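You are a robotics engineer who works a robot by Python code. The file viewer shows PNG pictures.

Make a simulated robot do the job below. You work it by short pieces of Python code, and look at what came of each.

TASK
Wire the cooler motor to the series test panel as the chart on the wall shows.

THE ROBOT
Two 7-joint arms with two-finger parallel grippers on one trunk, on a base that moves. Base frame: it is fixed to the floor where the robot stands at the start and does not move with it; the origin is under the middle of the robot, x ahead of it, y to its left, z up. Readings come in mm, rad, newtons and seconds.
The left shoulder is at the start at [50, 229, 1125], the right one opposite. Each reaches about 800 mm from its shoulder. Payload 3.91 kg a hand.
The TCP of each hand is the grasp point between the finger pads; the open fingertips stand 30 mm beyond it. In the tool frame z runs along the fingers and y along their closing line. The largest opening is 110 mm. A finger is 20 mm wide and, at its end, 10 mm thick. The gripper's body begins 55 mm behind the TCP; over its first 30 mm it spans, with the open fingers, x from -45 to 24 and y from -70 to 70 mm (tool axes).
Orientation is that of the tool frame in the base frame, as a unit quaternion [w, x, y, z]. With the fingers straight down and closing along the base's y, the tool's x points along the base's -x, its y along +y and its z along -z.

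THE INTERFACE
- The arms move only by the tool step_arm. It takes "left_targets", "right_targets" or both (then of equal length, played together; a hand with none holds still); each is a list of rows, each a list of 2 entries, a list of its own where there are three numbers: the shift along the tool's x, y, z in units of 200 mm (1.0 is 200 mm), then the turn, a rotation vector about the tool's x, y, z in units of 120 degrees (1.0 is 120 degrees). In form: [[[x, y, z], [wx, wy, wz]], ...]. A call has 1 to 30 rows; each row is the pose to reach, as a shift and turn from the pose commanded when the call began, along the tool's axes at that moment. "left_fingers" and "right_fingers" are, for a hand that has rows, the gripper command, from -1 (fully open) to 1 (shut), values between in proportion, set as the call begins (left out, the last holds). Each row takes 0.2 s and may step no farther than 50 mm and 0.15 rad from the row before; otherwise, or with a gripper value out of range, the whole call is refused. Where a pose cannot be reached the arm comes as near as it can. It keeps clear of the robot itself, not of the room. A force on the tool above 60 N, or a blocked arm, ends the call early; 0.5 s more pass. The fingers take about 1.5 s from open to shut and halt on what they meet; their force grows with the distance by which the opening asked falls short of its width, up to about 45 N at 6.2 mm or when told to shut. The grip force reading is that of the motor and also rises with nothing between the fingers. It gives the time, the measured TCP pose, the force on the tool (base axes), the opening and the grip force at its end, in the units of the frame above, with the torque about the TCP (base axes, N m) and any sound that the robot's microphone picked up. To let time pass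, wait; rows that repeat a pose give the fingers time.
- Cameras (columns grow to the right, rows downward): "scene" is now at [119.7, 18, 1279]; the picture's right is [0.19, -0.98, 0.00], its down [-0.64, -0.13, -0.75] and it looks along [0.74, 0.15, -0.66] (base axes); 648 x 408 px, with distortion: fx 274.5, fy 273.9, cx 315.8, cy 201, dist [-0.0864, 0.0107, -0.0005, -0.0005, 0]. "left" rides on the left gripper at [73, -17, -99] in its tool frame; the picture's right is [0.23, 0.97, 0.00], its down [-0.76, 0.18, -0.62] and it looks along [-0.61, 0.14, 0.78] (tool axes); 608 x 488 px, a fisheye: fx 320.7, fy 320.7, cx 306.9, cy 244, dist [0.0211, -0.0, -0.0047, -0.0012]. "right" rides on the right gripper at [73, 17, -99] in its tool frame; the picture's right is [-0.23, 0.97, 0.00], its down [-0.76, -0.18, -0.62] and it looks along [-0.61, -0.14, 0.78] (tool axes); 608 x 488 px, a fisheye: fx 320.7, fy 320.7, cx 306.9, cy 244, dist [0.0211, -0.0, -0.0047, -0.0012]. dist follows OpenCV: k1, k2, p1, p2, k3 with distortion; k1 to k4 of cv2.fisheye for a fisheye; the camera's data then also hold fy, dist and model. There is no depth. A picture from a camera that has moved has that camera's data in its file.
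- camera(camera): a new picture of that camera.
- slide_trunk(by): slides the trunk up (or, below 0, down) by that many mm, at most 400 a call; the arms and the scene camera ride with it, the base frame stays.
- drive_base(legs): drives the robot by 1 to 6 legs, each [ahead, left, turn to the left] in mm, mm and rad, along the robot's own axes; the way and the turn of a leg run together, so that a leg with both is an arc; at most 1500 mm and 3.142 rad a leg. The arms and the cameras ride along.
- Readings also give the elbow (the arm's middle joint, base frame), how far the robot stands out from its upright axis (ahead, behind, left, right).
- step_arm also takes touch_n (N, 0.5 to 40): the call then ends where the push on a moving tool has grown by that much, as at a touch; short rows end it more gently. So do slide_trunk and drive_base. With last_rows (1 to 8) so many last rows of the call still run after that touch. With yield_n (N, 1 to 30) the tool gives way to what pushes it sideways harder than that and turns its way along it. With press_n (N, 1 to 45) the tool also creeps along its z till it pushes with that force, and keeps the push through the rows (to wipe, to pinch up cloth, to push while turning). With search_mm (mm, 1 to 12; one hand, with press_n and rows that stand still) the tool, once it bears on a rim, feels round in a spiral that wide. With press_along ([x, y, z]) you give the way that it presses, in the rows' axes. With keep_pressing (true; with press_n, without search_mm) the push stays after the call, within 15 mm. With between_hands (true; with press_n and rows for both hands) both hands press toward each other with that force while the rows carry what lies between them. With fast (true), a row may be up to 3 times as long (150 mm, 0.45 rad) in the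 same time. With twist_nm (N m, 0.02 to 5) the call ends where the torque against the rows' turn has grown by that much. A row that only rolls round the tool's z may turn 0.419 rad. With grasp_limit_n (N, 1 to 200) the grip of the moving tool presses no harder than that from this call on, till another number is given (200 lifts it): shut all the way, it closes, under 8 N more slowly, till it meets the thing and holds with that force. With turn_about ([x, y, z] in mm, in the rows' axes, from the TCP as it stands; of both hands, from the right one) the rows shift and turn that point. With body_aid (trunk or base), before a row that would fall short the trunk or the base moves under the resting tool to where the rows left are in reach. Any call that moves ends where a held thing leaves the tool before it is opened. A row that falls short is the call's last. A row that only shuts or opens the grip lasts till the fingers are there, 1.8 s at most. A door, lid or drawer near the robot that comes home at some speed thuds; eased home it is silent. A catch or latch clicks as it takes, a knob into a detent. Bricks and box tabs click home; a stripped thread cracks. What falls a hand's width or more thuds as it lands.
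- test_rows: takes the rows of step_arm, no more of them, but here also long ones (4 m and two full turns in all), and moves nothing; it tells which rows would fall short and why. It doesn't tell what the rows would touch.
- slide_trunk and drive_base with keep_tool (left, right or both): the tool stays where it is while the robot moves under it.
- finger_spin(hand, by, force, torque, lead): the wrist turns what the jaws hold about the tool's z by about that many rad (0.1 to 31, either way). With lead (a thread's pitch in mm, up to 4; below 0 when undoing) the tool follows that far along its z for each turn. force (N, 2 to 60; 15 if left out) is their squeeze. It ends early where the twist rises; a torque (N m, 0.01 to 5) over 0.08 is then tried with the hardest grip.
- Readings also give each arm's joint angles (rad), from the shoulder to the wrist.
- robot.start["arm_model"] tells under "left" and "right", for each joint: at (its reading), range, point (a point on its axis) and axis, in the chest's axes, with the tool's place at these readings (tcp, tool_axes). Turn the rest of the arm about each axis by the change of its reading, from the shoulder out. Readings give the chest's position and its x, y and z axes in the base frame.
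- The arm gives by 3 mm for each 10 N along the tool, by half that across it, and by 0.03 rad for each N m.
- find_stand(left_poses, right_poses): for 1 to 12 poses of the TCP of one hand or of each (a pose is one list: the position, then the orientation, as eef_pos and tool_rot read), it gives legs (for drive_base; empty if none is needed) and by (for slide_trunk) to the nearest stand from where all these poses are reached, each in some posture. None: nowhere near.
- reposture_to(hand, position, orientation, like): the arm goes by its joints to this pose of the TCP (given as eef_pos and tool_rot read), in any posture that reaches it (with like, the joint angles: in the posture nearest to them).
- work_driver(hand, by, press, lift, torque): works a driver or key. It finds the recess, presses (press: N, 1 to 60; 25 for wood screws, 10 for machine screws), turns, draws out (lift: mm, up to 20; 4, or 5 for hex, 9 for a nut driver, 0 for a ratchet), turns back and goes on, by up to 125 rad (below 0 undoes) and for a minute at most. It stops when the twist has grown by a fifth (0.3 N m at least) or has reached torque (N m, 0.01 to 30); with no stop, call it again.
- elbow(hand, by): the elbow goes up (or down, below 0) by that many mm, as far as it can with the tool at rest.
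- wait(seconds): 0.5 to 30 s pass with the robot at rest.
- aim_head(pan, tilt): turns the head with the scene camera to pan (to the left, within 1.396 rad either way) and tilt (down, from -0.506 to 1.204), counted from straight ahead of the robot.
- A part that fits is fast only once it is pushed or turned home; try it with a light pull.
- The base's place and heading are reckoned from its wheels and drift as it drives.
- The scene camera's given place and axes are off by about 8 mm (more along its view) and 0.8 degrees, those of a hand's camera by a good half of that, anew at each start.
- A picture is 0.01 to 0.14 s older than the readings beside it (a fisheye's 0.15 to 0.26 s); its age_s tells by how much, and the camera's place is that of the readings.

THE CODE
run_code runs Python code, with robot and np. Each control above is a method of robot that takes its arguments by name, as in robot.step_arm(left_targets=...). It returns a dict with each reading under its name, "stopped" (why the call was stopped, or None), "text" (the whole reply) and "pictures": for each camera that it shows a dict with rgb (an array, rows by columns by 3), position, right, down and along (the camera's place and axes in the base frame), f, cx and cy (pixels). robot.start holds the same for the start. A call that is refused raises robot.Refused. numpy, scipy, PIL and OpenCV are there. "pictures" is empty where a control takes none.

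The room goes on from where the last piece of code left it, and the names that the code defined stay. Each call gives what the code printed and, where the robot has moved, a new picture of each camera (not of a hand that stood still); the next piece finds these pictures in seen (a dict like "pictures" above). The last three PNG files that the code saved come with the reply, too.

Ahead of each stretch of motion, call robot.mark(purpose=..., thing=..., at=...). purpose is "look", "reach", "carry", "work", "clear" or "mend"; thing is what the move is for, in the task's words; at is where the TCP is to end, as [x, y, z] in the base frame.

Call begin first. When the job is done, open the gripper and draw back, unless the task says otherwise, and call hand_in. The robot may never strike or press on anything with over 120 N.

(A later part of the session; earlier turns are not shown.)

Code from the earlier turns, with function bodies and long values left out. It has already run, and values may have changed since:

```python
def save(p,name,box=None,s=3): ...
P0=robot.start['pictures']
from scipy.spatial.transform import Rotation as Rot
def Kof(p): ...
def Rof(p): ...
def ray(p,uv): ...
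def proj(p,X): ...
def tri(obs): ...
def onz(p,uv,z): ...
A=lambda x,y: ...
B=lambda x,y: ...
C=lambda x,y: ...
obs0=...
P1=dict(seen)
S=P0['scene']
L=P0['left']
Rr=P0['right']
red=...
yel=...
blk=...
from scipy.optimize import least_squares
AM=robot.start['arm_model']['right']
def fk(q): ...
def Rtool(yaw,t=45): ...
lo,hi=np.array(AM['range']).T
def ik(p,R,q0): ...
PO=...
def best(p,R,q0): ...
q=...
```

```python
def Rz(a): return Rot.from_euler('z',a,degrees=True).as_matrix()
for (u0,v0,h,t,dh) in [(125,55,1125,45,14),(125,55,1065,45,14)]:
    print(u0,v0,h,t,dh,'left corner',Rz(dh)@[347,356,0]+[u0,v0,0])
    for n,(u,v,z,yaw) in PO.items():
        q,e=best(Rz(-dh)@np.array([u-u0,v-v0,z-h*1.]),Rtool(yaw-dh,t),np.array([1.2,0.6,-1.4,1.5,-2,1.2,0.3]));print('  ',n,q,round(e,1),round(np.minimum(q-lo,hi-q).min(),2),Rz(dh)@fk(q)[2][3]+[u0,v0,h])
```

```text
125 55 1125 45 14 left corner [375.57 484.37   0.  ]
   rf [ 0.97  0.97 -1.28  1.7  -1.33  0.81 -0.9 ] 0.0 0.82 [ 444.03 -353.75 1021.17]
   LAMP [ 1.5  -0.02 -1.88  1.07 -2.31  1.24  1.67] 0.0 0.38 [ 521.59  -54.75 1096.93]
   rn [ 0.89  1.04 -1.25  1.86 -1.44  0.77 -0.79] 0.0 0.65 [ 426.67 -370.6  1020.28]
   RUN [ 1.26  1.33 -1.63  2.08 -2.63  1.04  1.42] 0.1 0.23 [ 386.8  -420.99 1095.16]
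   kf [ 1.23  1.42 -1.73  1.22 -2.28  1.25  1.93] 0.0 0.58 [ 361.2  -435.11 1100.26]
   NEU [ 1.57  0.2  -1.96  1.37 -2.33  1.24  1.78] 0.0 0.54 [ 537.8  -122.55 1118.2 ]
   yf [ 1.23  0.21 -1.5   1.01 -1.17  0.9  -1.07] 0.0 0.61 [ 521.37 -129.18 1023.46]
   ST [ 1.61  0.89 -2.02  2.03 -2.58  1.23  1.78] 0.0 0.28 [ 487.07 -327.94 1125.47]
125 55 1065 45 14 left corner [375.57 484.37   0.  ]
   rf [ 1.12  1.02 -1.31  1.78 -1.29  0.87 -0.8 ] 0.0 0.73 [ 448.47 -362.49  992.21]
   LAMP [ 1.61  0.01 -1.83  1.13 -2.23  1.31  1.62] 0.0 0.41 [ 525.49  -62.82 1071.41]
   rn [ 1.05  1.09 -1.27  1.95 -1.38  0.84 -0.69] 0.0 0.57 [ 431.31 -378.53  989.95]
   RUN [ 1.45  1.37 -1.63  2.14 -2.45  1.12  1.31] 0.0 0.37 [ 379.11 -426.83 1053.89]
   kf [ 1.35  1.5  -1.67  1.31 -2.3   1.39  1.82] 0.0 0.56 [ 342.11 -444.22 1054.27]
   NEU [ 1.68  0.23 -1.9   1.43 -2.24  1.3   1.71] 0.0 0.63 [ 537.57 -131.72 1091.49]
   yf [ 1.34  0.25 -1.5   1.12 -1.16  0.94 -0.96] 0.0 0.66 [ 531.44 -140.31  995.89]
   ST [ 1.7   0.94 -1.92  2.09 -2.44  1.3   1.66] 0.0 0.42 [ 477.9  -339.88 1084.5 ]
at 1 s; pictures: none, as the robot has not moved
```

```python
th=0.663; s_=np.sin(th)/th;c_=(1-np.cos(th))/th
al=np.linalg.solve([[s_,-c_],[c_,s_]],[91.2+2.4,101.6-1.1]);print(al)
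robot.mark(purpose='reach',thing='red lead',at=[447,319,1176])
r=robot.drive_base(legs=[[float(al[0]),float(al[1]),th]])
print(r['text'])
r=robot.aim_head(pan=-0.40,tilt=0.75)
```

```text
[123.46  65.76]
t: 3.5
left_eef_pos: [152.2, 510.7, 1195.0]
left_tool_rot: [0.0, -0.327, 0.945, 0.001]
left_force: [-0.7, -0.6, -0.9]
left_torque: [-0.01, 0.0, 0.02]
left_opening: 110.3
left_gripper_force: 0.0
left_joint angles: [-0.026, 2.218, 0.628, 1.986, -0.733, 1.737, -2.428]
left_elbow: [-142.2, 511.6, 1319.6]
right_eef_pos: [448.2, 316.7, 1175.4]
right_tool_rot: [0.0, -0.328, 0.945, 0.0]
right_force: [-0.1, -0.5, 0.9]
right_torque: [0.01, 0.0, -0.01]
right_opening: 110.2
right_gripper_force: 0.0
right_joint angles: [1.911, 0.309, -1.234, 1.511, -1.241, 2.011, -1.81]
right_elbow: [542.0, 65.8, 1228.8]
trunk travel left (down, up): [-345.0, 158.0]
robot x, y, heading: [94.3, 97.6, 0.666]
stands out: [458.0, 295.0, 544.0, 373.0]
chest position: [92.3, 98.6, 1124.8]
chest axes: [[0.7863, 0.6179, 0.0002], [-0.6179, 0.7863, 0.0002], [0.0, -0.0002, 1.0]]
head pan, tilt: [0.248, 0.449]
at 5 s; pictures: scene, right, left
```

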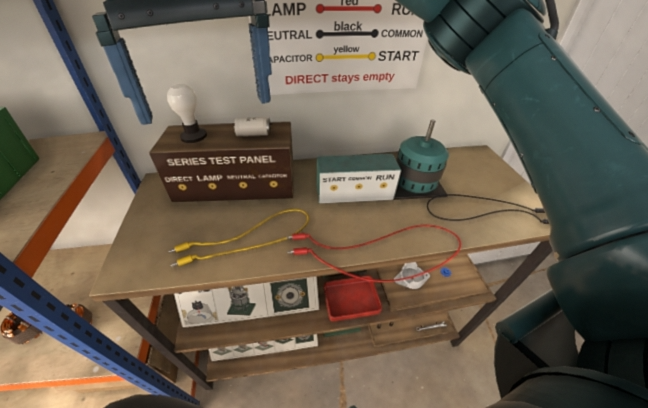

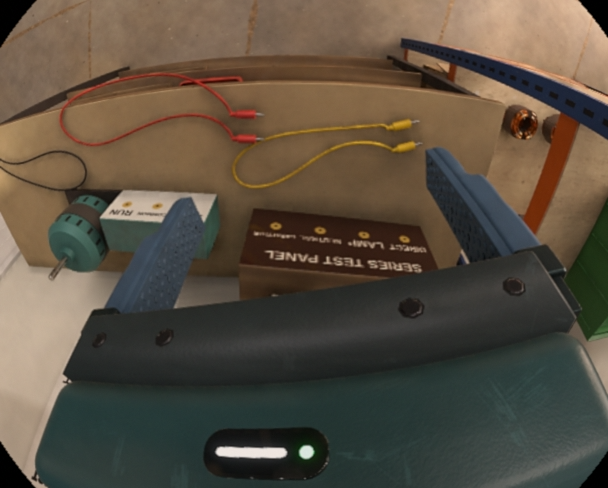

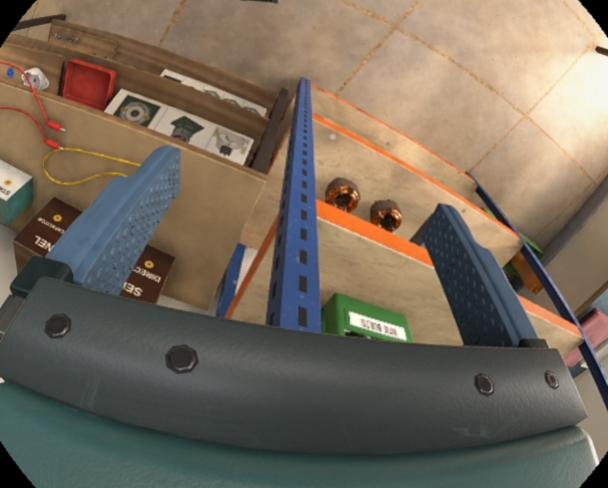

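```python
def shot(cam,n=4):
    ps=[robot.camera(camera=cam)['pictures'][cam] for i in range(n)]
    p=dict(ps[-1]);p['rgb']=np.mean([q['rgb'].astype(float) for q in ps],axis=0).round().astype(np.uint8);return p
P2={c:shot(c) for c in ('scene','right','left')}
def Z(p,box,s): return lambda x,y:(p,(box[0]+(x+.5)/s-.5,box[1]+(y+.5)/s-.5))
def zoom(p,name,box,s):
    save(p,name,box,s);return Z(p,box,s)
A2=zoom(P2['scene'],'a.png',(140,130,420,290),6)
B2=zoom(P2['right'],'b.png',(95,90,445,290),5)
C2=zoom(P2['left'],'c.png',(0,100,280,310),5)
print(robot.camera(camera='right')['text'])
```

```text
taken
at 5 s; pictures: a.png, b.png, c.png
```

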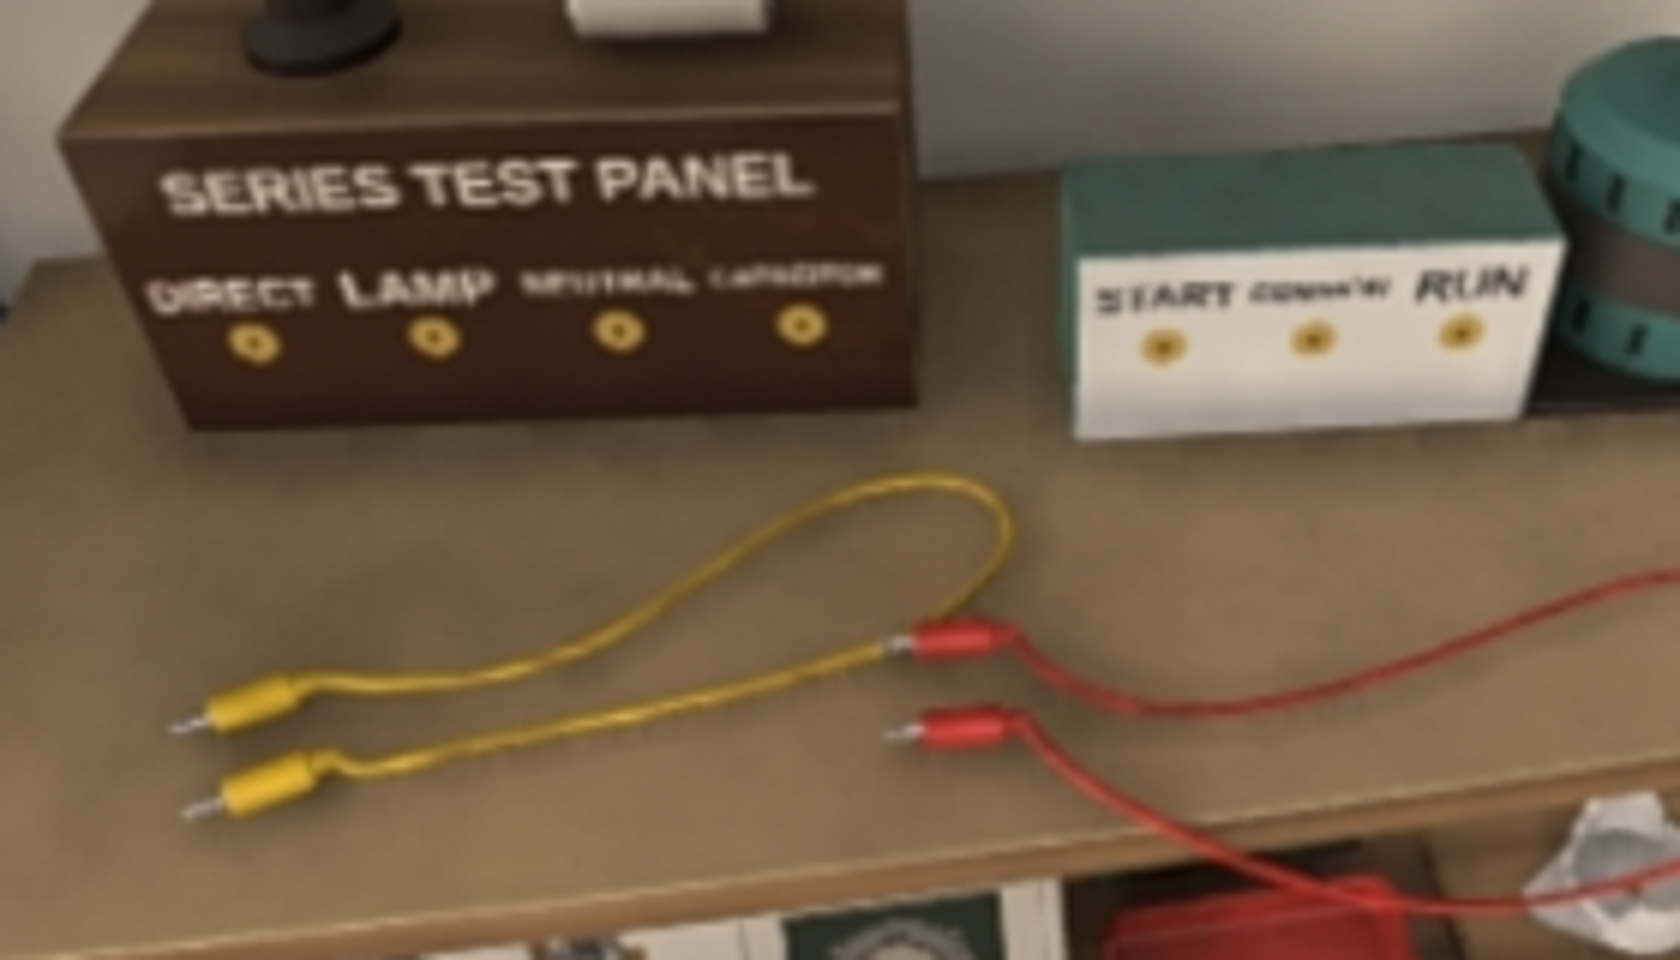

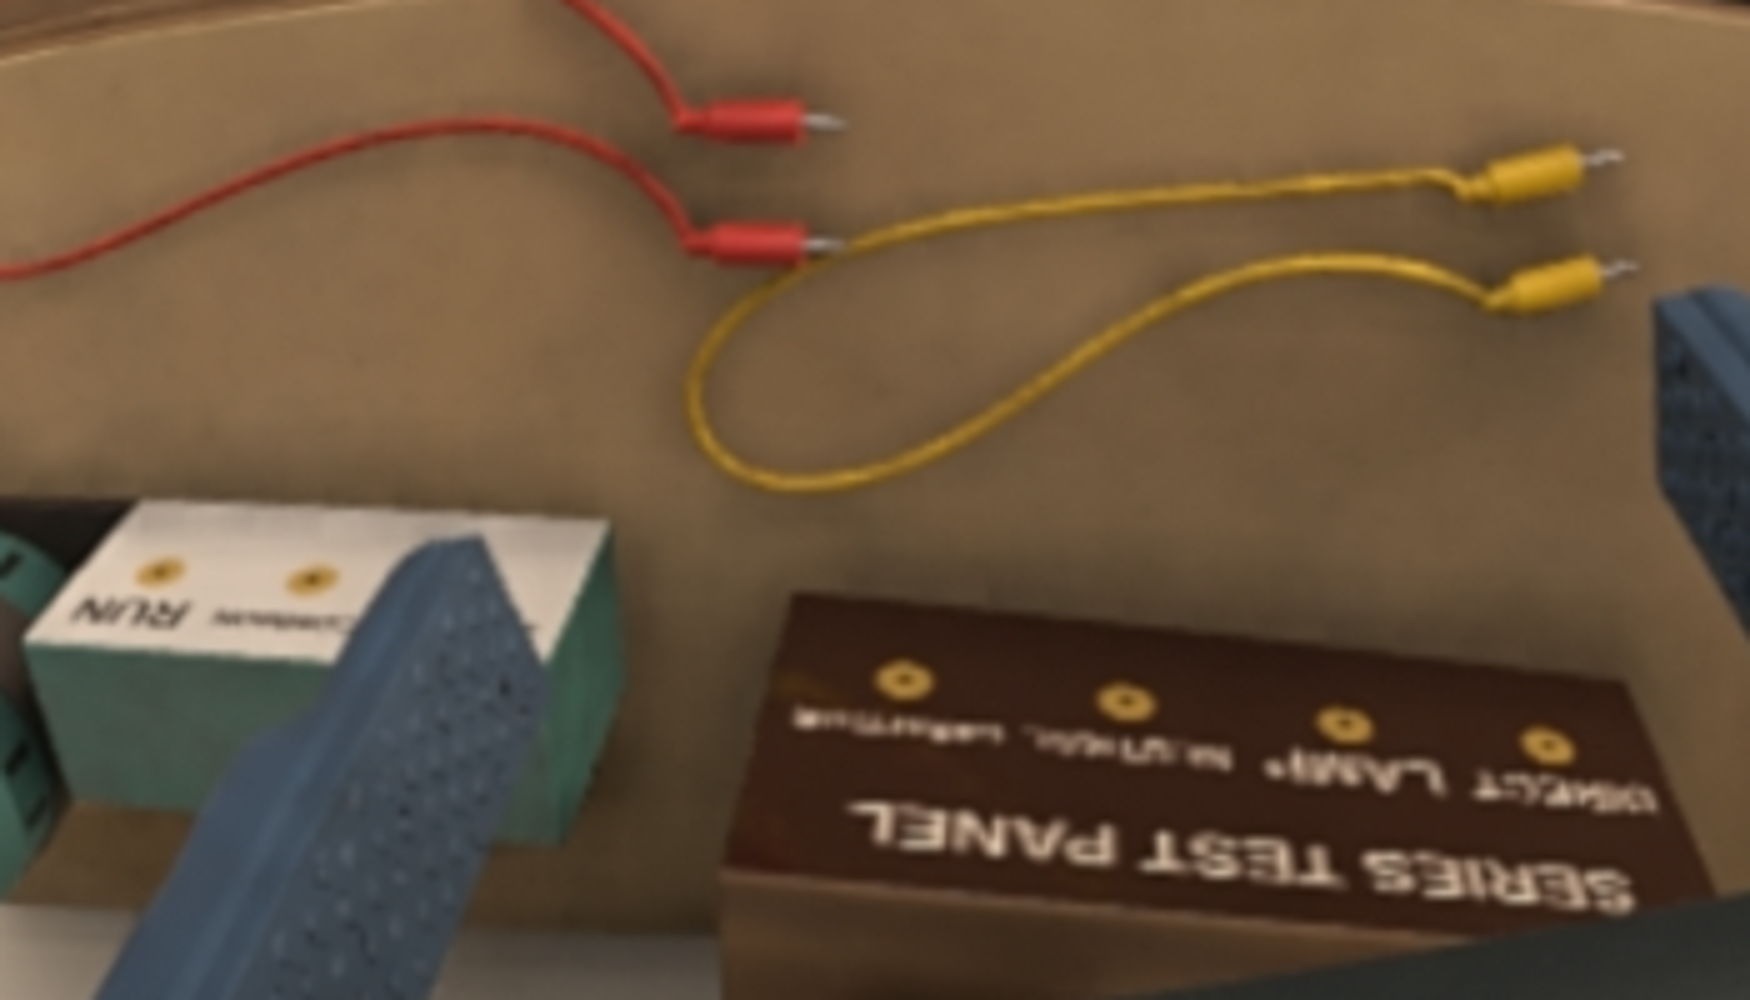

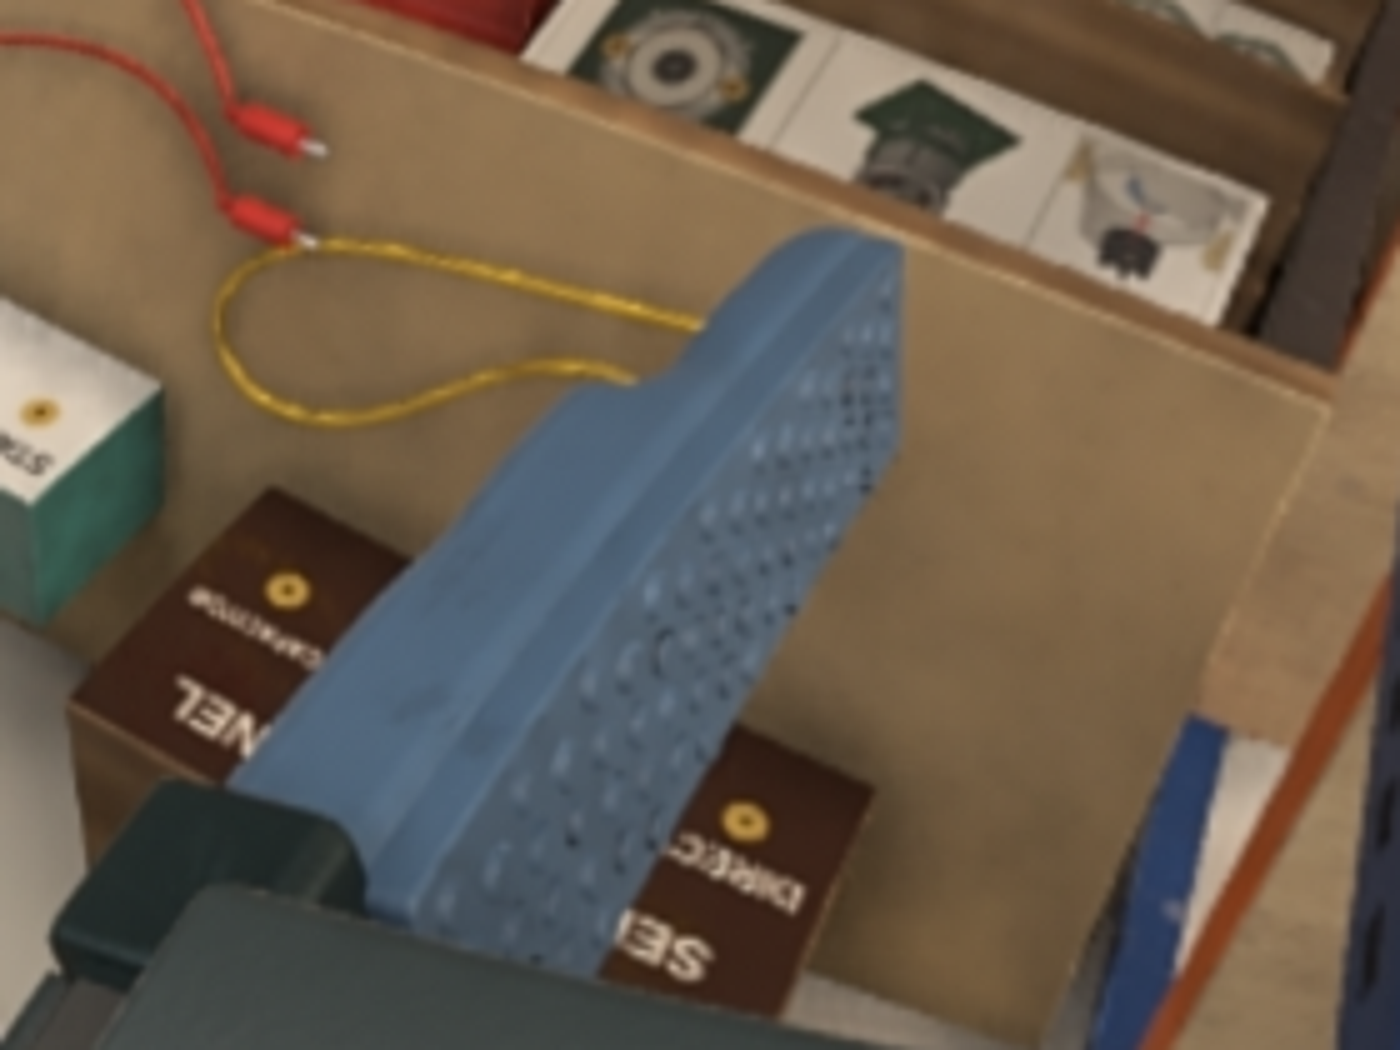

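```python
for c in P0: P0[c]['cam']=c;P0[c]['old']=True
for c in P2: P2[c]['cam']=c
OBS={k:list(v) for k,v in obs0.items()}
def add(**kw):
    for k,v in kw.items(): OBS.setdefault(k,[]).extend(v if isinstance(v,list) else [v])
add(DIRECT=[A2(255,343),B2(1547,745),C2(745,821)],LAMP=[A2(434,337),B2(1344,723)],NEUTRAL=[A2(618,331),B2(1126,701)],CAP=[A2(802,325),B2(904,679),C2(287,590)],START=[A2(1163,346),C2(39,412)],COMMON=[A2(1313,339),B2(312,578)],RUN=[A2(1461,332),B2(161,571)],
 y_near=[A2(268,783),B2(1535,173)],y_far=[A2(254,703),B2(1557,285)],r_near=[A2(962,727),B2(756,121),C2(277,130)],r_far=[A2(954,638),B2(760,244),C2(268,221)],
 panelBR=[A2(916,405),B2(793,592),C2(273,485)],panelTR=[A2(898,106),B2(721,873),C2(69,704)],panelBL=[A2(192,432),B2(1625,680),C2(875,790),A(176,768)],boxBL=[A2(1076,438),B2(610,519),C2(162,386)],boxBR=[A2(1522,417),B2(141,499)],boxTL=[A2(1079,259),C2(32,503)],boxTR=[A2(1565,239),B2(25,640)])
def corr(p,m):
    q=dict(p);R=Rof(p);q['position']=np.array(p['position'])+R@m[:3];R=R@Rot.from_rotvec(m[3:]).as_matrix()
    q['right'],q['down'],q['along']=R.T;return q
def Rq(q): return Rot.from_quat([*q[1:],q[0]]).as_matrix()
def intool(p,st):
    R=Rq(st['right_tool_rot']);q=dict(p);q['position']=R.T@(p['position']-np.array(st['right_eef_pos']));q['right'],q['down'],q['along']=(R.T@Rof(p)).T;return q
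ST=r
CT=intool(P2['right'],ST);print(CT['position'],Rof(CT).T,intool(P0['right'],robot.start)['position'])
for x in (10,-10):
    for y in (55,-55): print(x,y,proj(CT,[x,y,30]))
FING=[]
MNT={c:np.zeros(6) for c in P0}
def BA(verbose=True,extra=None):
    global MNT,PT,VW
    names=[k for k in OBS if len(OBS[k])>1];views={}
    for k in names:
        for p,uv in OBS[k]: views.setdefault(id(p),(p,[],[]));views[id(p)][1].append(names.index(k));views[id(p)][2].append(uv)
    V=list(views.values());cams=['scene','left','right']
    X0=np.array([tri(OBS[k])[0] for k in names])
    sm=np.array([[5,5,8,.009,.009,.009],[3,3,4,.005,.005,.005],[3,3,4,.005,.005,.005]]);so=np.array([4,4,1,.002,.002,.01]);sv=np.array([.5,.5,.5,.0012,.0012,.0012])
    def unpack(x): return x[:18].reshape(3,6)*sm,x[18:24]*so,x[24:24+6*len(V)].reshape(-1,6)*sv,x[24+6*len(V):].reshape(-1,3)+X0
    def f(x):
        m,o,v,X=unpack(x);res=[x[:24+6*len(V)]]
        for i,(p,ix,uv) in enumerate(V):
            q=corr(p,m[cams.index(p['cam'])]+v[i]*(2 if p.get('old') or p['cam']=='scene' else 1));Y=X[ix]
            if p.get('old'): Y=Rot.from_rotvec(o[3:]).apply(Y)+o[:3]
            res.append(((proj(q,Y)-np.array(uv))/0.35).ravel())
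        q=corr(CT,m[2])
        for Y,uv,s in FING: res.append((proj(q,np.array(Y,float)).mean(0)-np.mean(uv,axis=0))/s)
        if extra: res.append(extra(dict(zip(names,X))))
        return np.concatenate(res)
    s=least_squares(f,np.zeros(24+6*len(V)+3*len(names)),loss='soft_l1',f_scale=2,max_nfev=15)
    m,o,v,X=unpack(s.x);MNT=dict(zip(cams,m));PT=dict(zip(names,X))
    if verbose:
        print('cost',s.cost,len(s.fun)-len(s.x));print(np.c_[m[:,:3],np.degrees(m[:,3:])],o[:3],np.degrees(o[3:]))
        for k in names: print(k,PT[k],T(PT[k]))
TH=24.3
T=lambda X:Rz(-TH)@np.array(X,float)
W=lambda *X:Rz(TH)@np.array(X,float).ravel()
import time;t0=time.time();BA();print(time.time()-t0)
F1=zoom(P2['right'],'a.png',(150,180,230,260),10);F2=zoom(P2['right'],'b.png',(400,130,480,210),10)
```

```text
[ 72.17  17.34 -99.1 ] [[-0.23  0.97  0.  ]
 [-0.76 -0.18 -0.62]
 [-0.61 -0.14  0.78]] [ 74.36  16.85 -99.02]
10 55 [421.62 154.16]
10 -55 [191.76 202.38]
-10 55 [423.39 192.21]
-10 -55 [207.55 234.25]
cost 40.527219416102746 125
[[ 6.08 -0.9  10.02  0.01  0.12 -0.22]
 [-3.03  0.29  6.7  -0.15  0.08  0.15]
 [ 2.11  0.86 -5.65  0.19 -0.18 -0.35]] [-0.05  2.32  0.08] [-0.06 -0.07  0.2 ]
DIRECT [597.7  568.82 860.63] [778.82 272.46 860.63]
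LAMP [620.78 501.04 860.29] [771.97 201.19 860.29]
NEUTRAL [644.1  432.21 859.92] [764.89 128.86 859.92]
CAP [666.34 363.82 860.48] [757.02  57.38 860.48]
START [689.77 224.62 862.04] [721.09 -79.13 862.04]
COMMON [711.46 169.57 860.39] [ 718.21 -138.23  860.39]
RUN [733.3  114.18 858.79] [ 715.32 -197.7   858.79]
y_near [441.84 470.24 817.97] [596.21 246.76 817.97]
y_far [469.36 497.01 816.24] [632.31 259.83 816.24]
r_near [527.61 256.02 818.59] [586.22  16.22 818.59]
r_far [564.28 270.5  817.93] [625.6   14.33 817.93]
k_near [ 765.97 -295.02  815.23] [ 576.7  -584.08  815.23]
k_far [ 806.23 -287.25  813.  ] [ 616.59 -593.58  813.  ]
tcorner [ 756.5  -359.47  810.68] [ 541.55 -638.94  810.68]
panelBR [681.22 324.45 813.47] [754.38  15.38 813.47]
panelTR [682.59 324.45 956.51] [755.63  14.81 956.51]
boxBL [678.78 255.99 815.48] [723.99 -46.02 815.48]
boxBR [744.37  82.76 811.91] [ 712.48 -230.89  811.91]
boxTL [681.79 256.81 902.91] [727.07 -46.5  902.91]
boxTR [745.02  84.22 902.34] [ 713.67 -229.83  902.34]
panelBL [585.42 609.29 813.57] [784.28 314.4  813.57]
0.6711814403533936
at 5 s; pictures: a.png, b.png
```

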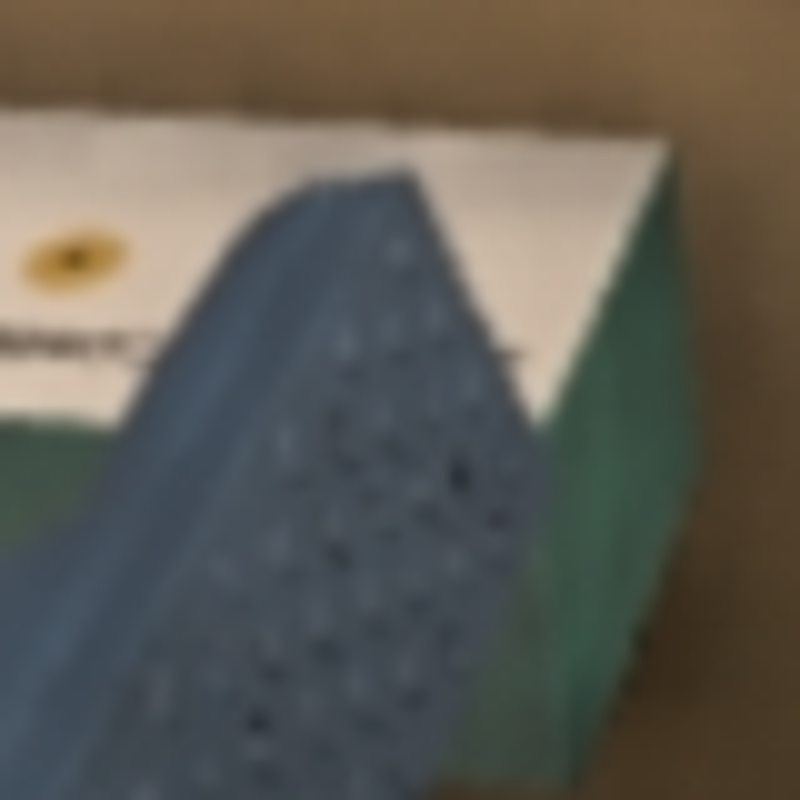

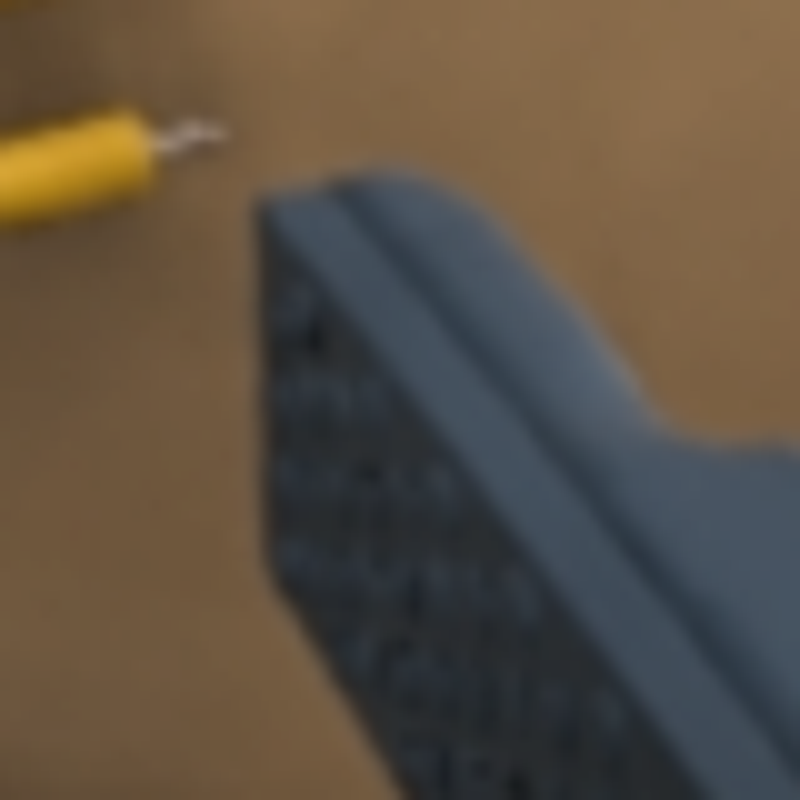

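```python
FING=[([[10,-55,30]],[F1(411,168)[1]],1.),([[-10,-55,30]],[F1(553,472)[1]],1.),([[10,55,30]],[F2(255,193)[1]],1.),([[-10,55,30]],[F2(268,575)[1]],1.)]
CT['position']=np.array([73,17,-99.])
BA()
def fkw(st):
    p,R,_=fk(st['right_joint angles']);Cx=np.array(st['chest axes']).T
    return Cx@p+st['chest position'],Cx@R
for st in (robot.start,ST): print(fkw(st)[0],st['right_eef_pos'])
print(P2['right']['position'],P2['left']['position'],Rq(ST['left_tool_rot']).T@(P2['left']['position']-ST['left_eef_pos']))
for i in range(3): print(robot.camera(camera='right')['pictures']['right']['position'])
```

```text
cost 51.04305428094776 133
[[ 7.91 -1.9  19.27  0.03  0.   -0.3 ]
 [-7.33  1.25 14.32 -0.12  0.06  0.07]
 [ 0.61  3.75  3.12  0.29 -0.06 -0.48]] [-1.3  -1.09  0.02] [-0.06 -0.08  0.09]
DIRECT [602.25 569.4  857.54] [783.21 271.12 857.54]
LAMP [625.06 501.73 857.61] [776.15 200.05 857.61]
NEUTRAL [648.37 433.38 857.32] [769.27 128.17 857.32]
CAP [670.88 365.59 857.66] [761.89  57.12 857.66]
START [694.14 227.22 859.56] [726.15 -78.56 859.56]
COMMON [716.27 172.67 857.58] [ 723.87 -137.38  857.58]
RUN [738.52 117.57 855.67] [ 721.47 -196.76  855.67]
y_near [447.3  470.62 815.57] [601.33 244.86 815.57]
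y_far [474.72 497.42 813.65] [637.36 258.   813.65]
r_near [533.45 258.   815.7 ] [592.36  15.62 815.7 ]
r_far [569.84 272.51 815.12] [631.5   13.87 815.12]
k_near [ 772.79 -289.15  811.96] [ 585.33 -581.54  811.96]
k_far [ 812.65 -281.19  809.83] [ 624.94 -590.69  809.83]
tcorner [ 763.9  -353.47  807.15] [ 550.77 -636.51  807.15]
panelBR [685.64 326.45 811.04] [759.23  15.37 811.04]
panelTR [687.43 326.55 952.96] [760.9   14.73 952.96]
boxBL [683.29 258.4  813.17] [729.09 -45.68 813.17]
boxBR [749.4   86.4  809.22] [ 718.56 -229.64  809.22]
boxTL [686.34 259.2  899.99] [732.19 -46.21 899.99]
boxTR [749.97  87.95 899.2 ] [ 719.72 -228.47  899.2 ]
panelBL [589.73 609.5  810.97] [788.3  312.82 810.97]
[ 413.45  -49.14 1175.  ] [414.7, -48.4, 1175.6]
[ 447.53  316.22 1175.  ] [448.4, 317.2, 1175.3]
[ 381.   286.1 1274.4] [ 105.2  454.2 1294.4] [ 72.11 -15.57 -99.58]
[ 381.   286.1 1274.4]
[ 381.   286.1 1274.4]
[ 381.   286.1 1274.4]
at 5 s; pictures: none, as the robot has not moved
```

```python
from scipy.spatial.transform import Slerp
from scipy.interpolate import PchipInterpolator
def cur(): return np.array(ST['right_eef_pos'],float),Rq(ST['right_tool_rot'])
def row(p,R,ref=None):
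    p0,R0=ref or cur()
    return [(R0.T@(p-p0)/200).tolist(),(Rot.from_matrix(R0.T@R).as_rotvec()/np.radians(120)).tolist()]
def RT(yaw,t=45): return Rtool(TH+yaw,t)
def path(wps,v=42,w=0.135):
    p0,R0=cur();Ps=np.array([p0]+[a for a,b in wps]);Rs=Rot.from_matrix([R0]+[b for a,b in wps])
    d=np.maximum(np.linalg.norm(np.diff(Ps,axis=0),axis=1)/v,(Rs[:-1].inv()*Rs[1:]).magnitude()/w)+1e-6
    s=np.r_[0,np.cumsum(d)];fp=PchipInterpolator(s,Ps);fr=Slerp(s,Rs)
    n=max(1,int(np.ceil(s[-1])))
    while True:
        k=np.arange(n);sp=np.minimum(1,np.minimum((k+1)/2,(n-k)/2.5));ss=np.minimum(np.r_[0,np.cumsum(sp)/sp.sum()]*s[-1],s[-1])
        P=fp(ss);Q=fr(ss)
        if np.linalg.norm(np.diff(P,axis=0),axis=1).max()<min(49,v*1.17) and (Q[:-1].inv()*Q[1:]).magnitude().max()<0.147: break
        n+=1
    return [row(P[i],Q[i].as_matrix()) for i in range(1,n+1)]
LOG=[]
def rep(r):
    global ST
    ST=r;LOG.append({k:v for k,v in r.items() if k!='pictures'});p,R=cur();ax=T(R@np.array([1,0,1])/2**.5)
    print('t',r['t'],'stop:',r['stopped'],'| uvz',T(p),'yaw %.2f pitch %.2f roll %.2f'%(np.degrees(np.arctan2(ax[1],ax[0])),np.degrees(np.arcsin(ax[2])),np.degrees(np.arcsin(R[2,1]))),'F',T(r['right_force']),'open',r['right_opening'],r['right_gripper_force'],'q',r['right_joint angles'])
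    for l in r['text'].split('\n'):
        if not l.startswith(('t:','left_','right_','trunk t','robot x','stands','chest','head')): print('   ',l)
def go(wps,opening=None,v=42,w=0.135,**kw):
    if opening is not None: kw['right_fingers']=1-2*opening/110
    r=robot.step_arm(right_targets=path(wps,v,w),**kw);rep(r);return r
def test(wps): print(robot.test_rows(right_targets=[row(*x) for x in wps])['text'])
test([(W(631,-6,900),RT(90)),(W(631,-6,836),RT(90)),(W(700,205,880),RT(-6)),(W(743,204,878),RT(-6)),(W(592,-4,900),RT(90)),(W(592,-4,836),RT(90)),(W(650,-195,878),RT(-2)),(W(688,-195,878),RT(-2)),(W(625,-571,900),RT(-95)),(W(625,-571,836),RT(-95))])
```

```text
right hand would fall short: row 3, 4, 5, 7, 8, 9, 10 (row 3: joint 7 at its end (1 is at the shoulder); short by 105.0 mm and 2.147 rad; another posture of the arm reaches the last pose; with body_aid the robot looks for a place from which the rows are in reach)
at 5 s; pictures: scene
```

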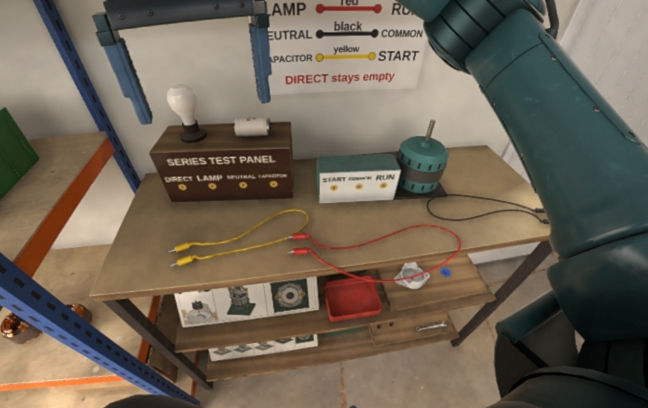

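```python
def unwrap(rows):
    prev=np.zeros(3)
    for r_ in rows:
        v=np.array(r_[1]);n=np.linalg.norm(v)
        if n>1e-6:
            alt=v*(n-3)/n
            if np.linalg.norm(alt-prev)<np.linalg.norm(v-prev): v=alt
        r_[1]=v.tolist();prev=v
    return rows
def test(wps): print(robot.test_rows(right_targets=unwrap([row(*x) for x in wps]))['text'])
seq=[(W(631,-6,900),RT(90)),(W(631,-6,836),RT(90)),(W(700,205,880),RT(-6)),(W(743,204,878),RT(-6)),(W(592,-4,900),RT(90)),(W(592,-4,836),RT(90)),(W(650,-195,878),RT(-2)),(W(688,-195,878),RT(-2)),(W(625,-571,900),RT(-95)),(W(625,-571,836),RT(-95))]
test(seq)
def simq(wps,q=None):
    q=np.array(ST['right_joint angles']) if q is None else q;p0,R0=cur();Cx=np.array(ST['chest axes']).T
    for a,b in path(wps):
        p=p0+R0@a*200;R=R0@Rot.from_rotvec(np.array(b)*np.radians(120)).as_matrix()
        q,e=ik(Cx.T@(p-ST['chest position']),Cx.T@R,q);print(T(p).round(),q,round(e,1),T(Cx@fk(q)[2][3]+ST['chest position']).round())
simq(seq[:3])
```

```text
every row is in reach
[ 545.   97. 1175.] [ 1.9   0.34 -1.23  1.5  -1.23  2.   -1.78] 0.0 [ 521. -173. 1228.]
[ 557.   83. 1171.] [ 1.88  0.4  -1.22  1.5  -1.21  1.98 -1.7 ] 0.0 [ 523. -191. 1220.]
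[ 568.   70. 1163.] [ 1.85  0.46 -1.22  1.51 -1.19  1.95 -1.63] 0.0 [ 523. -209. 1209.]
[ 578.   58. 1152.] [ 1.81  0.52 -1.22  1.52 -1.18  1.9  -1.55] 0.0 [ 523. -227. 1197.]
[ 587.   47. 1138.] [ 1.77  0.58 -1.22  1.54 -1.17  1.85 -1.48] 0.0 [ 521. -246. 1184.]
[ 596.   36. 1121.] [ 1.72  0.65 -1.22  1.57 -1.16  1.79 -1.4 ] 0.0 [ 517. -264. 1170.]
[ 603.   27. 1101.] [ 1.67  0.71 -1.22  1.6  -1.16  1.72 -1.33] 0.0 [ 512. -282. 1155.]
[ 610.   19. 1079.] [ 1.61  0.77 -1.23  1.63 -1.16  1.63 -1.26] 0.0 [ 505. -299. 1140.]
[ 616.   12. 1055.] [ 1.54  0.84 -1.23  1.66 -1.17  1.54 -1.2 ] 0.0 [ 496. -316. 1126.]
[ 621.    6. 1030.] [ 1.48  0.89 -1.24  1.69 -1.17  1.44 -1.13] 0.0 [ 487. -331. 1112.]
[ 625.    2. 1003.] [ 1.41  0.94 -1.25  1.72 -1.18  1.33 -1.07] 0.0 [ 476. -344. 1099.]
[628.  -2. 974.] [ 1.34  0.99 -1.27  1.75 -1.2   1.22 -1.  ] 0.0 [ 466. -355. 1087.]
[630.  -5. 945.] [ 1.26  1.02 -1.29  1.77 -1.21  1.09 -0.94] 0.0 [ 456. -364. 1077.]
[631.  -6. 916.] [ 1.19  1.05 -1.31  1.78 -1.23  0.96 -0.87] 0.0 [ 447. -371. 1066.]
[631.  -6. 878.] [ 1.11  1.05 -1.34  1.77 -1.25  0.86 -0.87] 0.0 [ 443. -371. 1053.]
[631.  -6. 836.] [ 1.04  1.01 -1.36  1.71 -1.25  0.79 -0.95] 0.0 [ 443. -365. 1037.]
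[631.  -5. 836.] [ 1.04  1.04 -1.39  1.78 -1.39  0.68 -0.73] 0.0 [ 438. -372. 1041.]
[633.   0. 836.] [ 1.04  1.05 -1.41  1.84 -1.6   0.61 -0.43] 0.0 [ 436. -374. 1041.]
[635.   8. 837.] [ 1.01  1.03 -1.38  1.9  -1.88  0.6  -0.08] 0.0 [ 436. -371. 1035.]
[639.  18. 838.] [ 0.95  0.99 -1.32  1.94 -2.15  0.66  0.25] 0.0 [ 438. -363. 1021.]
[643.  31. 839.] [ 0.9   0.92 -1.26  1.96 -2.37  0.77  0.51] 0.0 [ 442. -348. 1004.]
[649.  48. 841.] [ 0.87  0.83 -1.22  1.96 -2.54  0.91  0.71] 0.0 [ 450. -327.  987.]
[655.  66. 844.] [ 0.87  0.73 -1.2   1.94 -2.66  1.06  0.87] 0.0 [ 459. -299.  972.]
[662.  88. 848.] [ 0.88  0.61 -1.2   1.89 -2.76  1.21  1.  ] 0.0 [ 470. -264.  960.]
[670. 112. 854.] [ 0.9   0.47 -1.2   1.8  -2.83  1.34  1.11] 0.0 [ 479. -224.  954.]
[678. 138. 860.] [ 0.97  0.34 -1.25  1.68 -2.86  1.45  1.24] 0.0 [ 492. -182.  962.]
[688. 167. 868.] [ 1.05  0.2  -1.29  1.52 -2.86  1.53  1.36] 0.0 [ 501. -136.  977.]
[696. 192. 876.] [ 1.1   0.07 -1.3   1.35 -2.86  1.58  1.43] 0.0 [501. -95. 989.]
[700. 205. 880.] [ 1.13  0.01 -1.3   1.25 -2.86  1.59  1.46] 0.0 [498. -73. 996.]
at 5 s; pictures: scene
```

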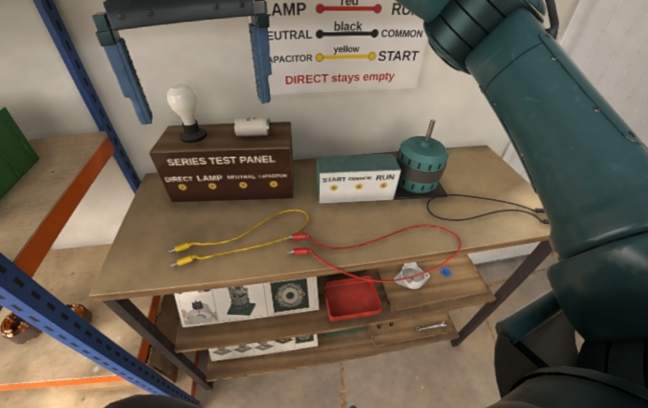

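```python
def cc(p): return corr(p,MNT[p['cam']])
def oz(o,z): return T(onz(cc(o[0]),o[1],z))
for a,b in [(B2(700,244),B2(845,245)),(A2(1008,634),A2(882,645))]:
    a=oz(a,815);b=oz(b,815);print(a,b,np.degrees(np.arctan2(*(b-a)[1::-1])))
def look(cam='right'):
    p=shot(cam);p['cam']=cam;p['st']=ST
    if cam=='right':
        print('cam in tool',intool(p,ST)['position'],'fk-reading',fkw(ST)[0]-ST['right_eef_pos'])
    return p
tgt=W(632,-6,875)
robot.mark(purpose='reach',thing='plug of the red lead',at=tgt.tolist())
go([(W(628,-6,925),RT(93,42)),(tgt,RT(90))],opening=30)
H=look();SC=look('scene')
H1=zoom(H,'a.png',(130,0,530,300),4)
print(proj(cc(H),PT['r_far']),proj(cc(H),PT['r_near']))
```

```text
[631.89  -4.7  815.  ] [632.99  39.72 815.  ] 88.57413000307446
[630.32  -5.45 815.  ] [631.88  38.95 815.  ] 87.99651410582263
t 8.6 stop: None | uvz [632.11  -6.06 874.1 ] yaw 89.73 pitch -0.32 roll 0.17 F [0.83 0.61 0.4 ] open 30.4 0.1 q [1.288, 1.054, -1.573, 1.763, -1.154, 0.766, -0.911]
    right joints allow a turn about the tool's z of: [4.538, -2.094]
cam in tool [ 74.27  18.43 -99.19] fk-reading [-0.4  -1.16  0.32]
[314.53 211.22] [249.24 220.84]
at 9 s; pictures: scene, right, a.png
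```

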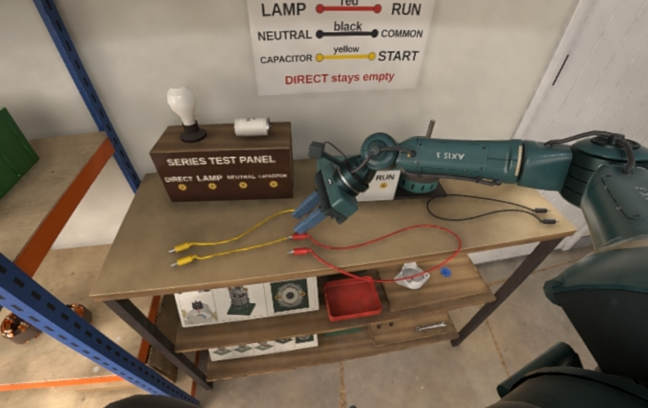

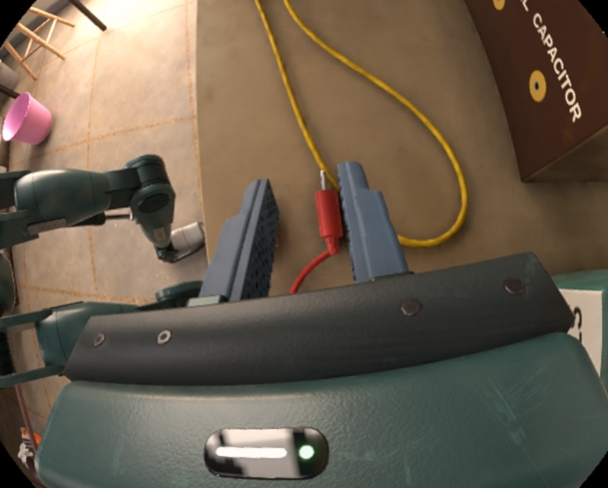

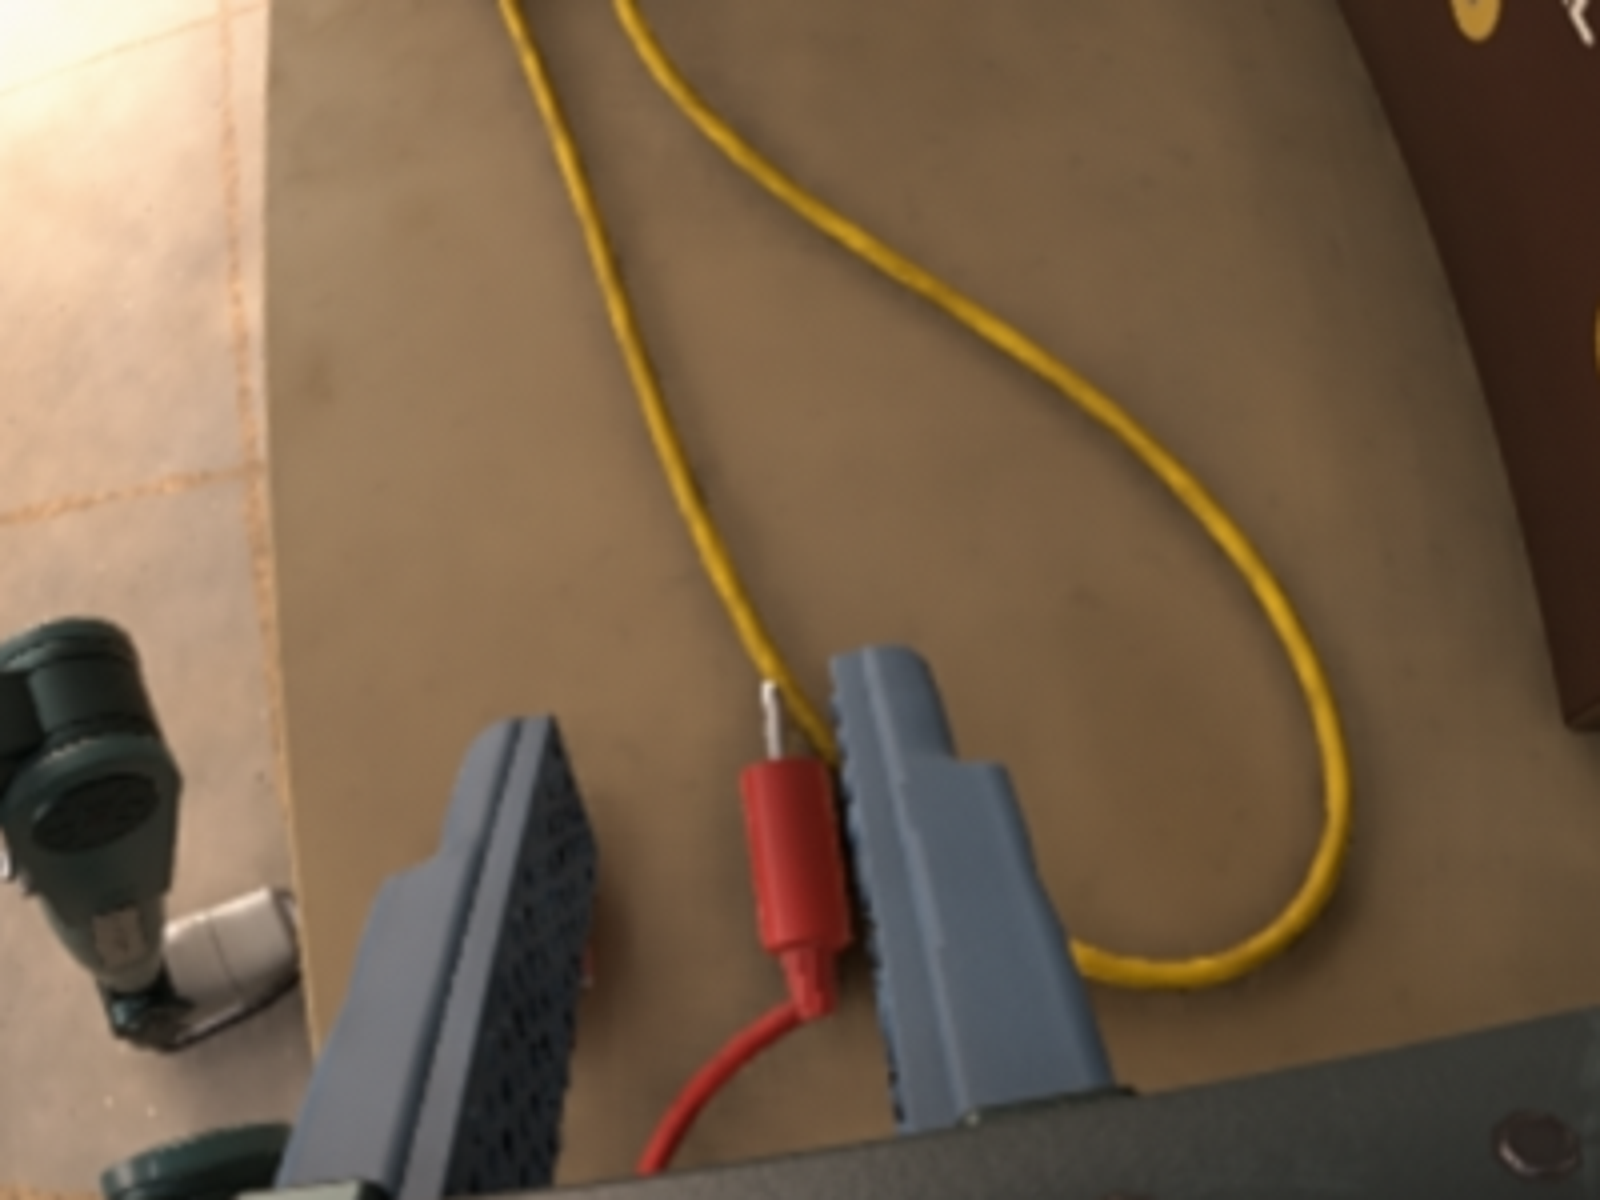

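```python
RC=Rof(CT)
def pose_est(st):
    a,Ra=fkw(st);b=np.array(st['right_eef_pos']);return (a+b)/2,Rot.from_matrix([Ra,Rq(st['right_tool_rot'])]).mean().as_matrix()
def fix(p,st):
    a,R=pose_est(st);p.setdefault('given',p['position'].copy());p['position']=0.75*(a+R@[73.3,17.2,-99])+0.25*p['given'];p['st']=st;return p
fix(P0['right'],robot.start);fix(H,ST)
print(Rot.from_matrix(RC.T@Rof(intool(H,ST))).as_rotvec(degrees=True),Rot.from_matrix(RC.T@Rof(intool(P0['right'],robot.start))).as_rotvec(degrees=True))
print(ST['chest position'],ST['chest axes'],ST['robot x, y, heading'],SC['position'],P2['scene']['position'])
H2=zoom(H,'a.png',(460,0,608,200),6)
S2=zoom(SC,'b.png',(260,130,400,270),8)
add(r_far=H1(796,853),CAP=(H,(536.6,86.3)),panelBR=H1(1565,725))
FING+=[([[10,-15.2,30]],[H1(552,714)[1]],1.),([[-10,-15.2,30]],[H1(598,848)[1]],1.),([[10,15.2,30]],[H1(831,658)[1]],1.)]
BA()
for Y,uv,s in FING: print(Y,proj(corr(CT,MNT['right']),Y[0])-uv[0])
```

```text
[ 0.02  0.01 -0.14] [-0.13  0.   -0.06]
[92.4, 99.0, 1125.0] [[0.786, 0.6182, 0.0001], [-0.6182, 0.786, 0.0], [-0.0001, 0.0, 1.0]] [94.5, 97.8, 0.666] [ 202.5  142.4 1276. ] [ 202.6  142.5 1275.9]
cost 164.22594840604853 145
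[[ 5.77 -0.22 18.18  0.18  0.03 -0.16]
 [-8.71  0.03 13.32 -0.23 -0.01  0.19]
 [ 0.19  4.57  0.74  0.5   0.08 -0.57]] [-1.13 -2.35 -0.04] [ 0.01 -0.05  0.1 ]
DIRECT [594.87 564.52 865.68] [774.47 269.7  865.68]
LAMP [617.31 497.93 865.61] [767.53 199.78 865.61]
NEUTRAL [642.35 431.98 862.68] [763.2  129.37 862.68]
CAP [665.84 364.76 861.27] [756.95  58.44 861.27]
START [682.31 228.02 869.11] [715.69 -72.97 869.11]
COMMON [707.66 174.35 864.51] [ 716.71 -132.31  864.51]
RUN [731.96 119.52 860.63] [ 716.3  -192.28  860.63]
y_near [443.34 468.99 821.18] [597.06 245.   821.18]
y_far [470.2  494.94 820.45] [632.22 257.6  820.45]
r_near [528.54 258.47 821.58] [588.08  18.07 821.58]
r_far [566.82 274.   818.15] [629.35  16.47 818.15]
k_near [ 781.79 -292.17  803.34] [ 592.29 -588.    803.34]
k_far [ 822.2  -283.87  801.48] [ 632.54 -597.07  801.48]
tcorner [ 773.86 -358.7   797.39] [ 557.69 -645.38  797.39]
panelBR [679.33 325.71 816.7 ] [753.18  17.3  816.7 ]
panelTR [680.36 325.93 957.97] [754.21  17.08 957.97]
boxBL [674.46 258.77 821.64] [721.19 -41.7  821.64]
boxBR [742.76  88.66 814.49] [ 713.43 -224.85  814.49]
boxTL [674.99 259.34 908.43] [721.91 -41.41 908.43]
boxTR [741.77  90.62 904.74] [ 713.34 -222.66  904.74]
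panelBL [582.01 603.6  820.65] [778.84 310.62 820.65]
[[10, -55, 30]] [ 1.83 -0.53]
[[-10, -55, 30]] [2.88 1.62]
[[10, 55, 30]] [-2.6   0.63]
[[-10, 55, 30]] [-2.3   0.84]
[[10, -15.2, 30]] [ 2.1  -0.64]
[[-10, -15.2, 30]] [2.1  1.81]
[[10, 15.2, 30]] [-1.69 -0.07]
at 9 s; pictures: a.png, b.png
```

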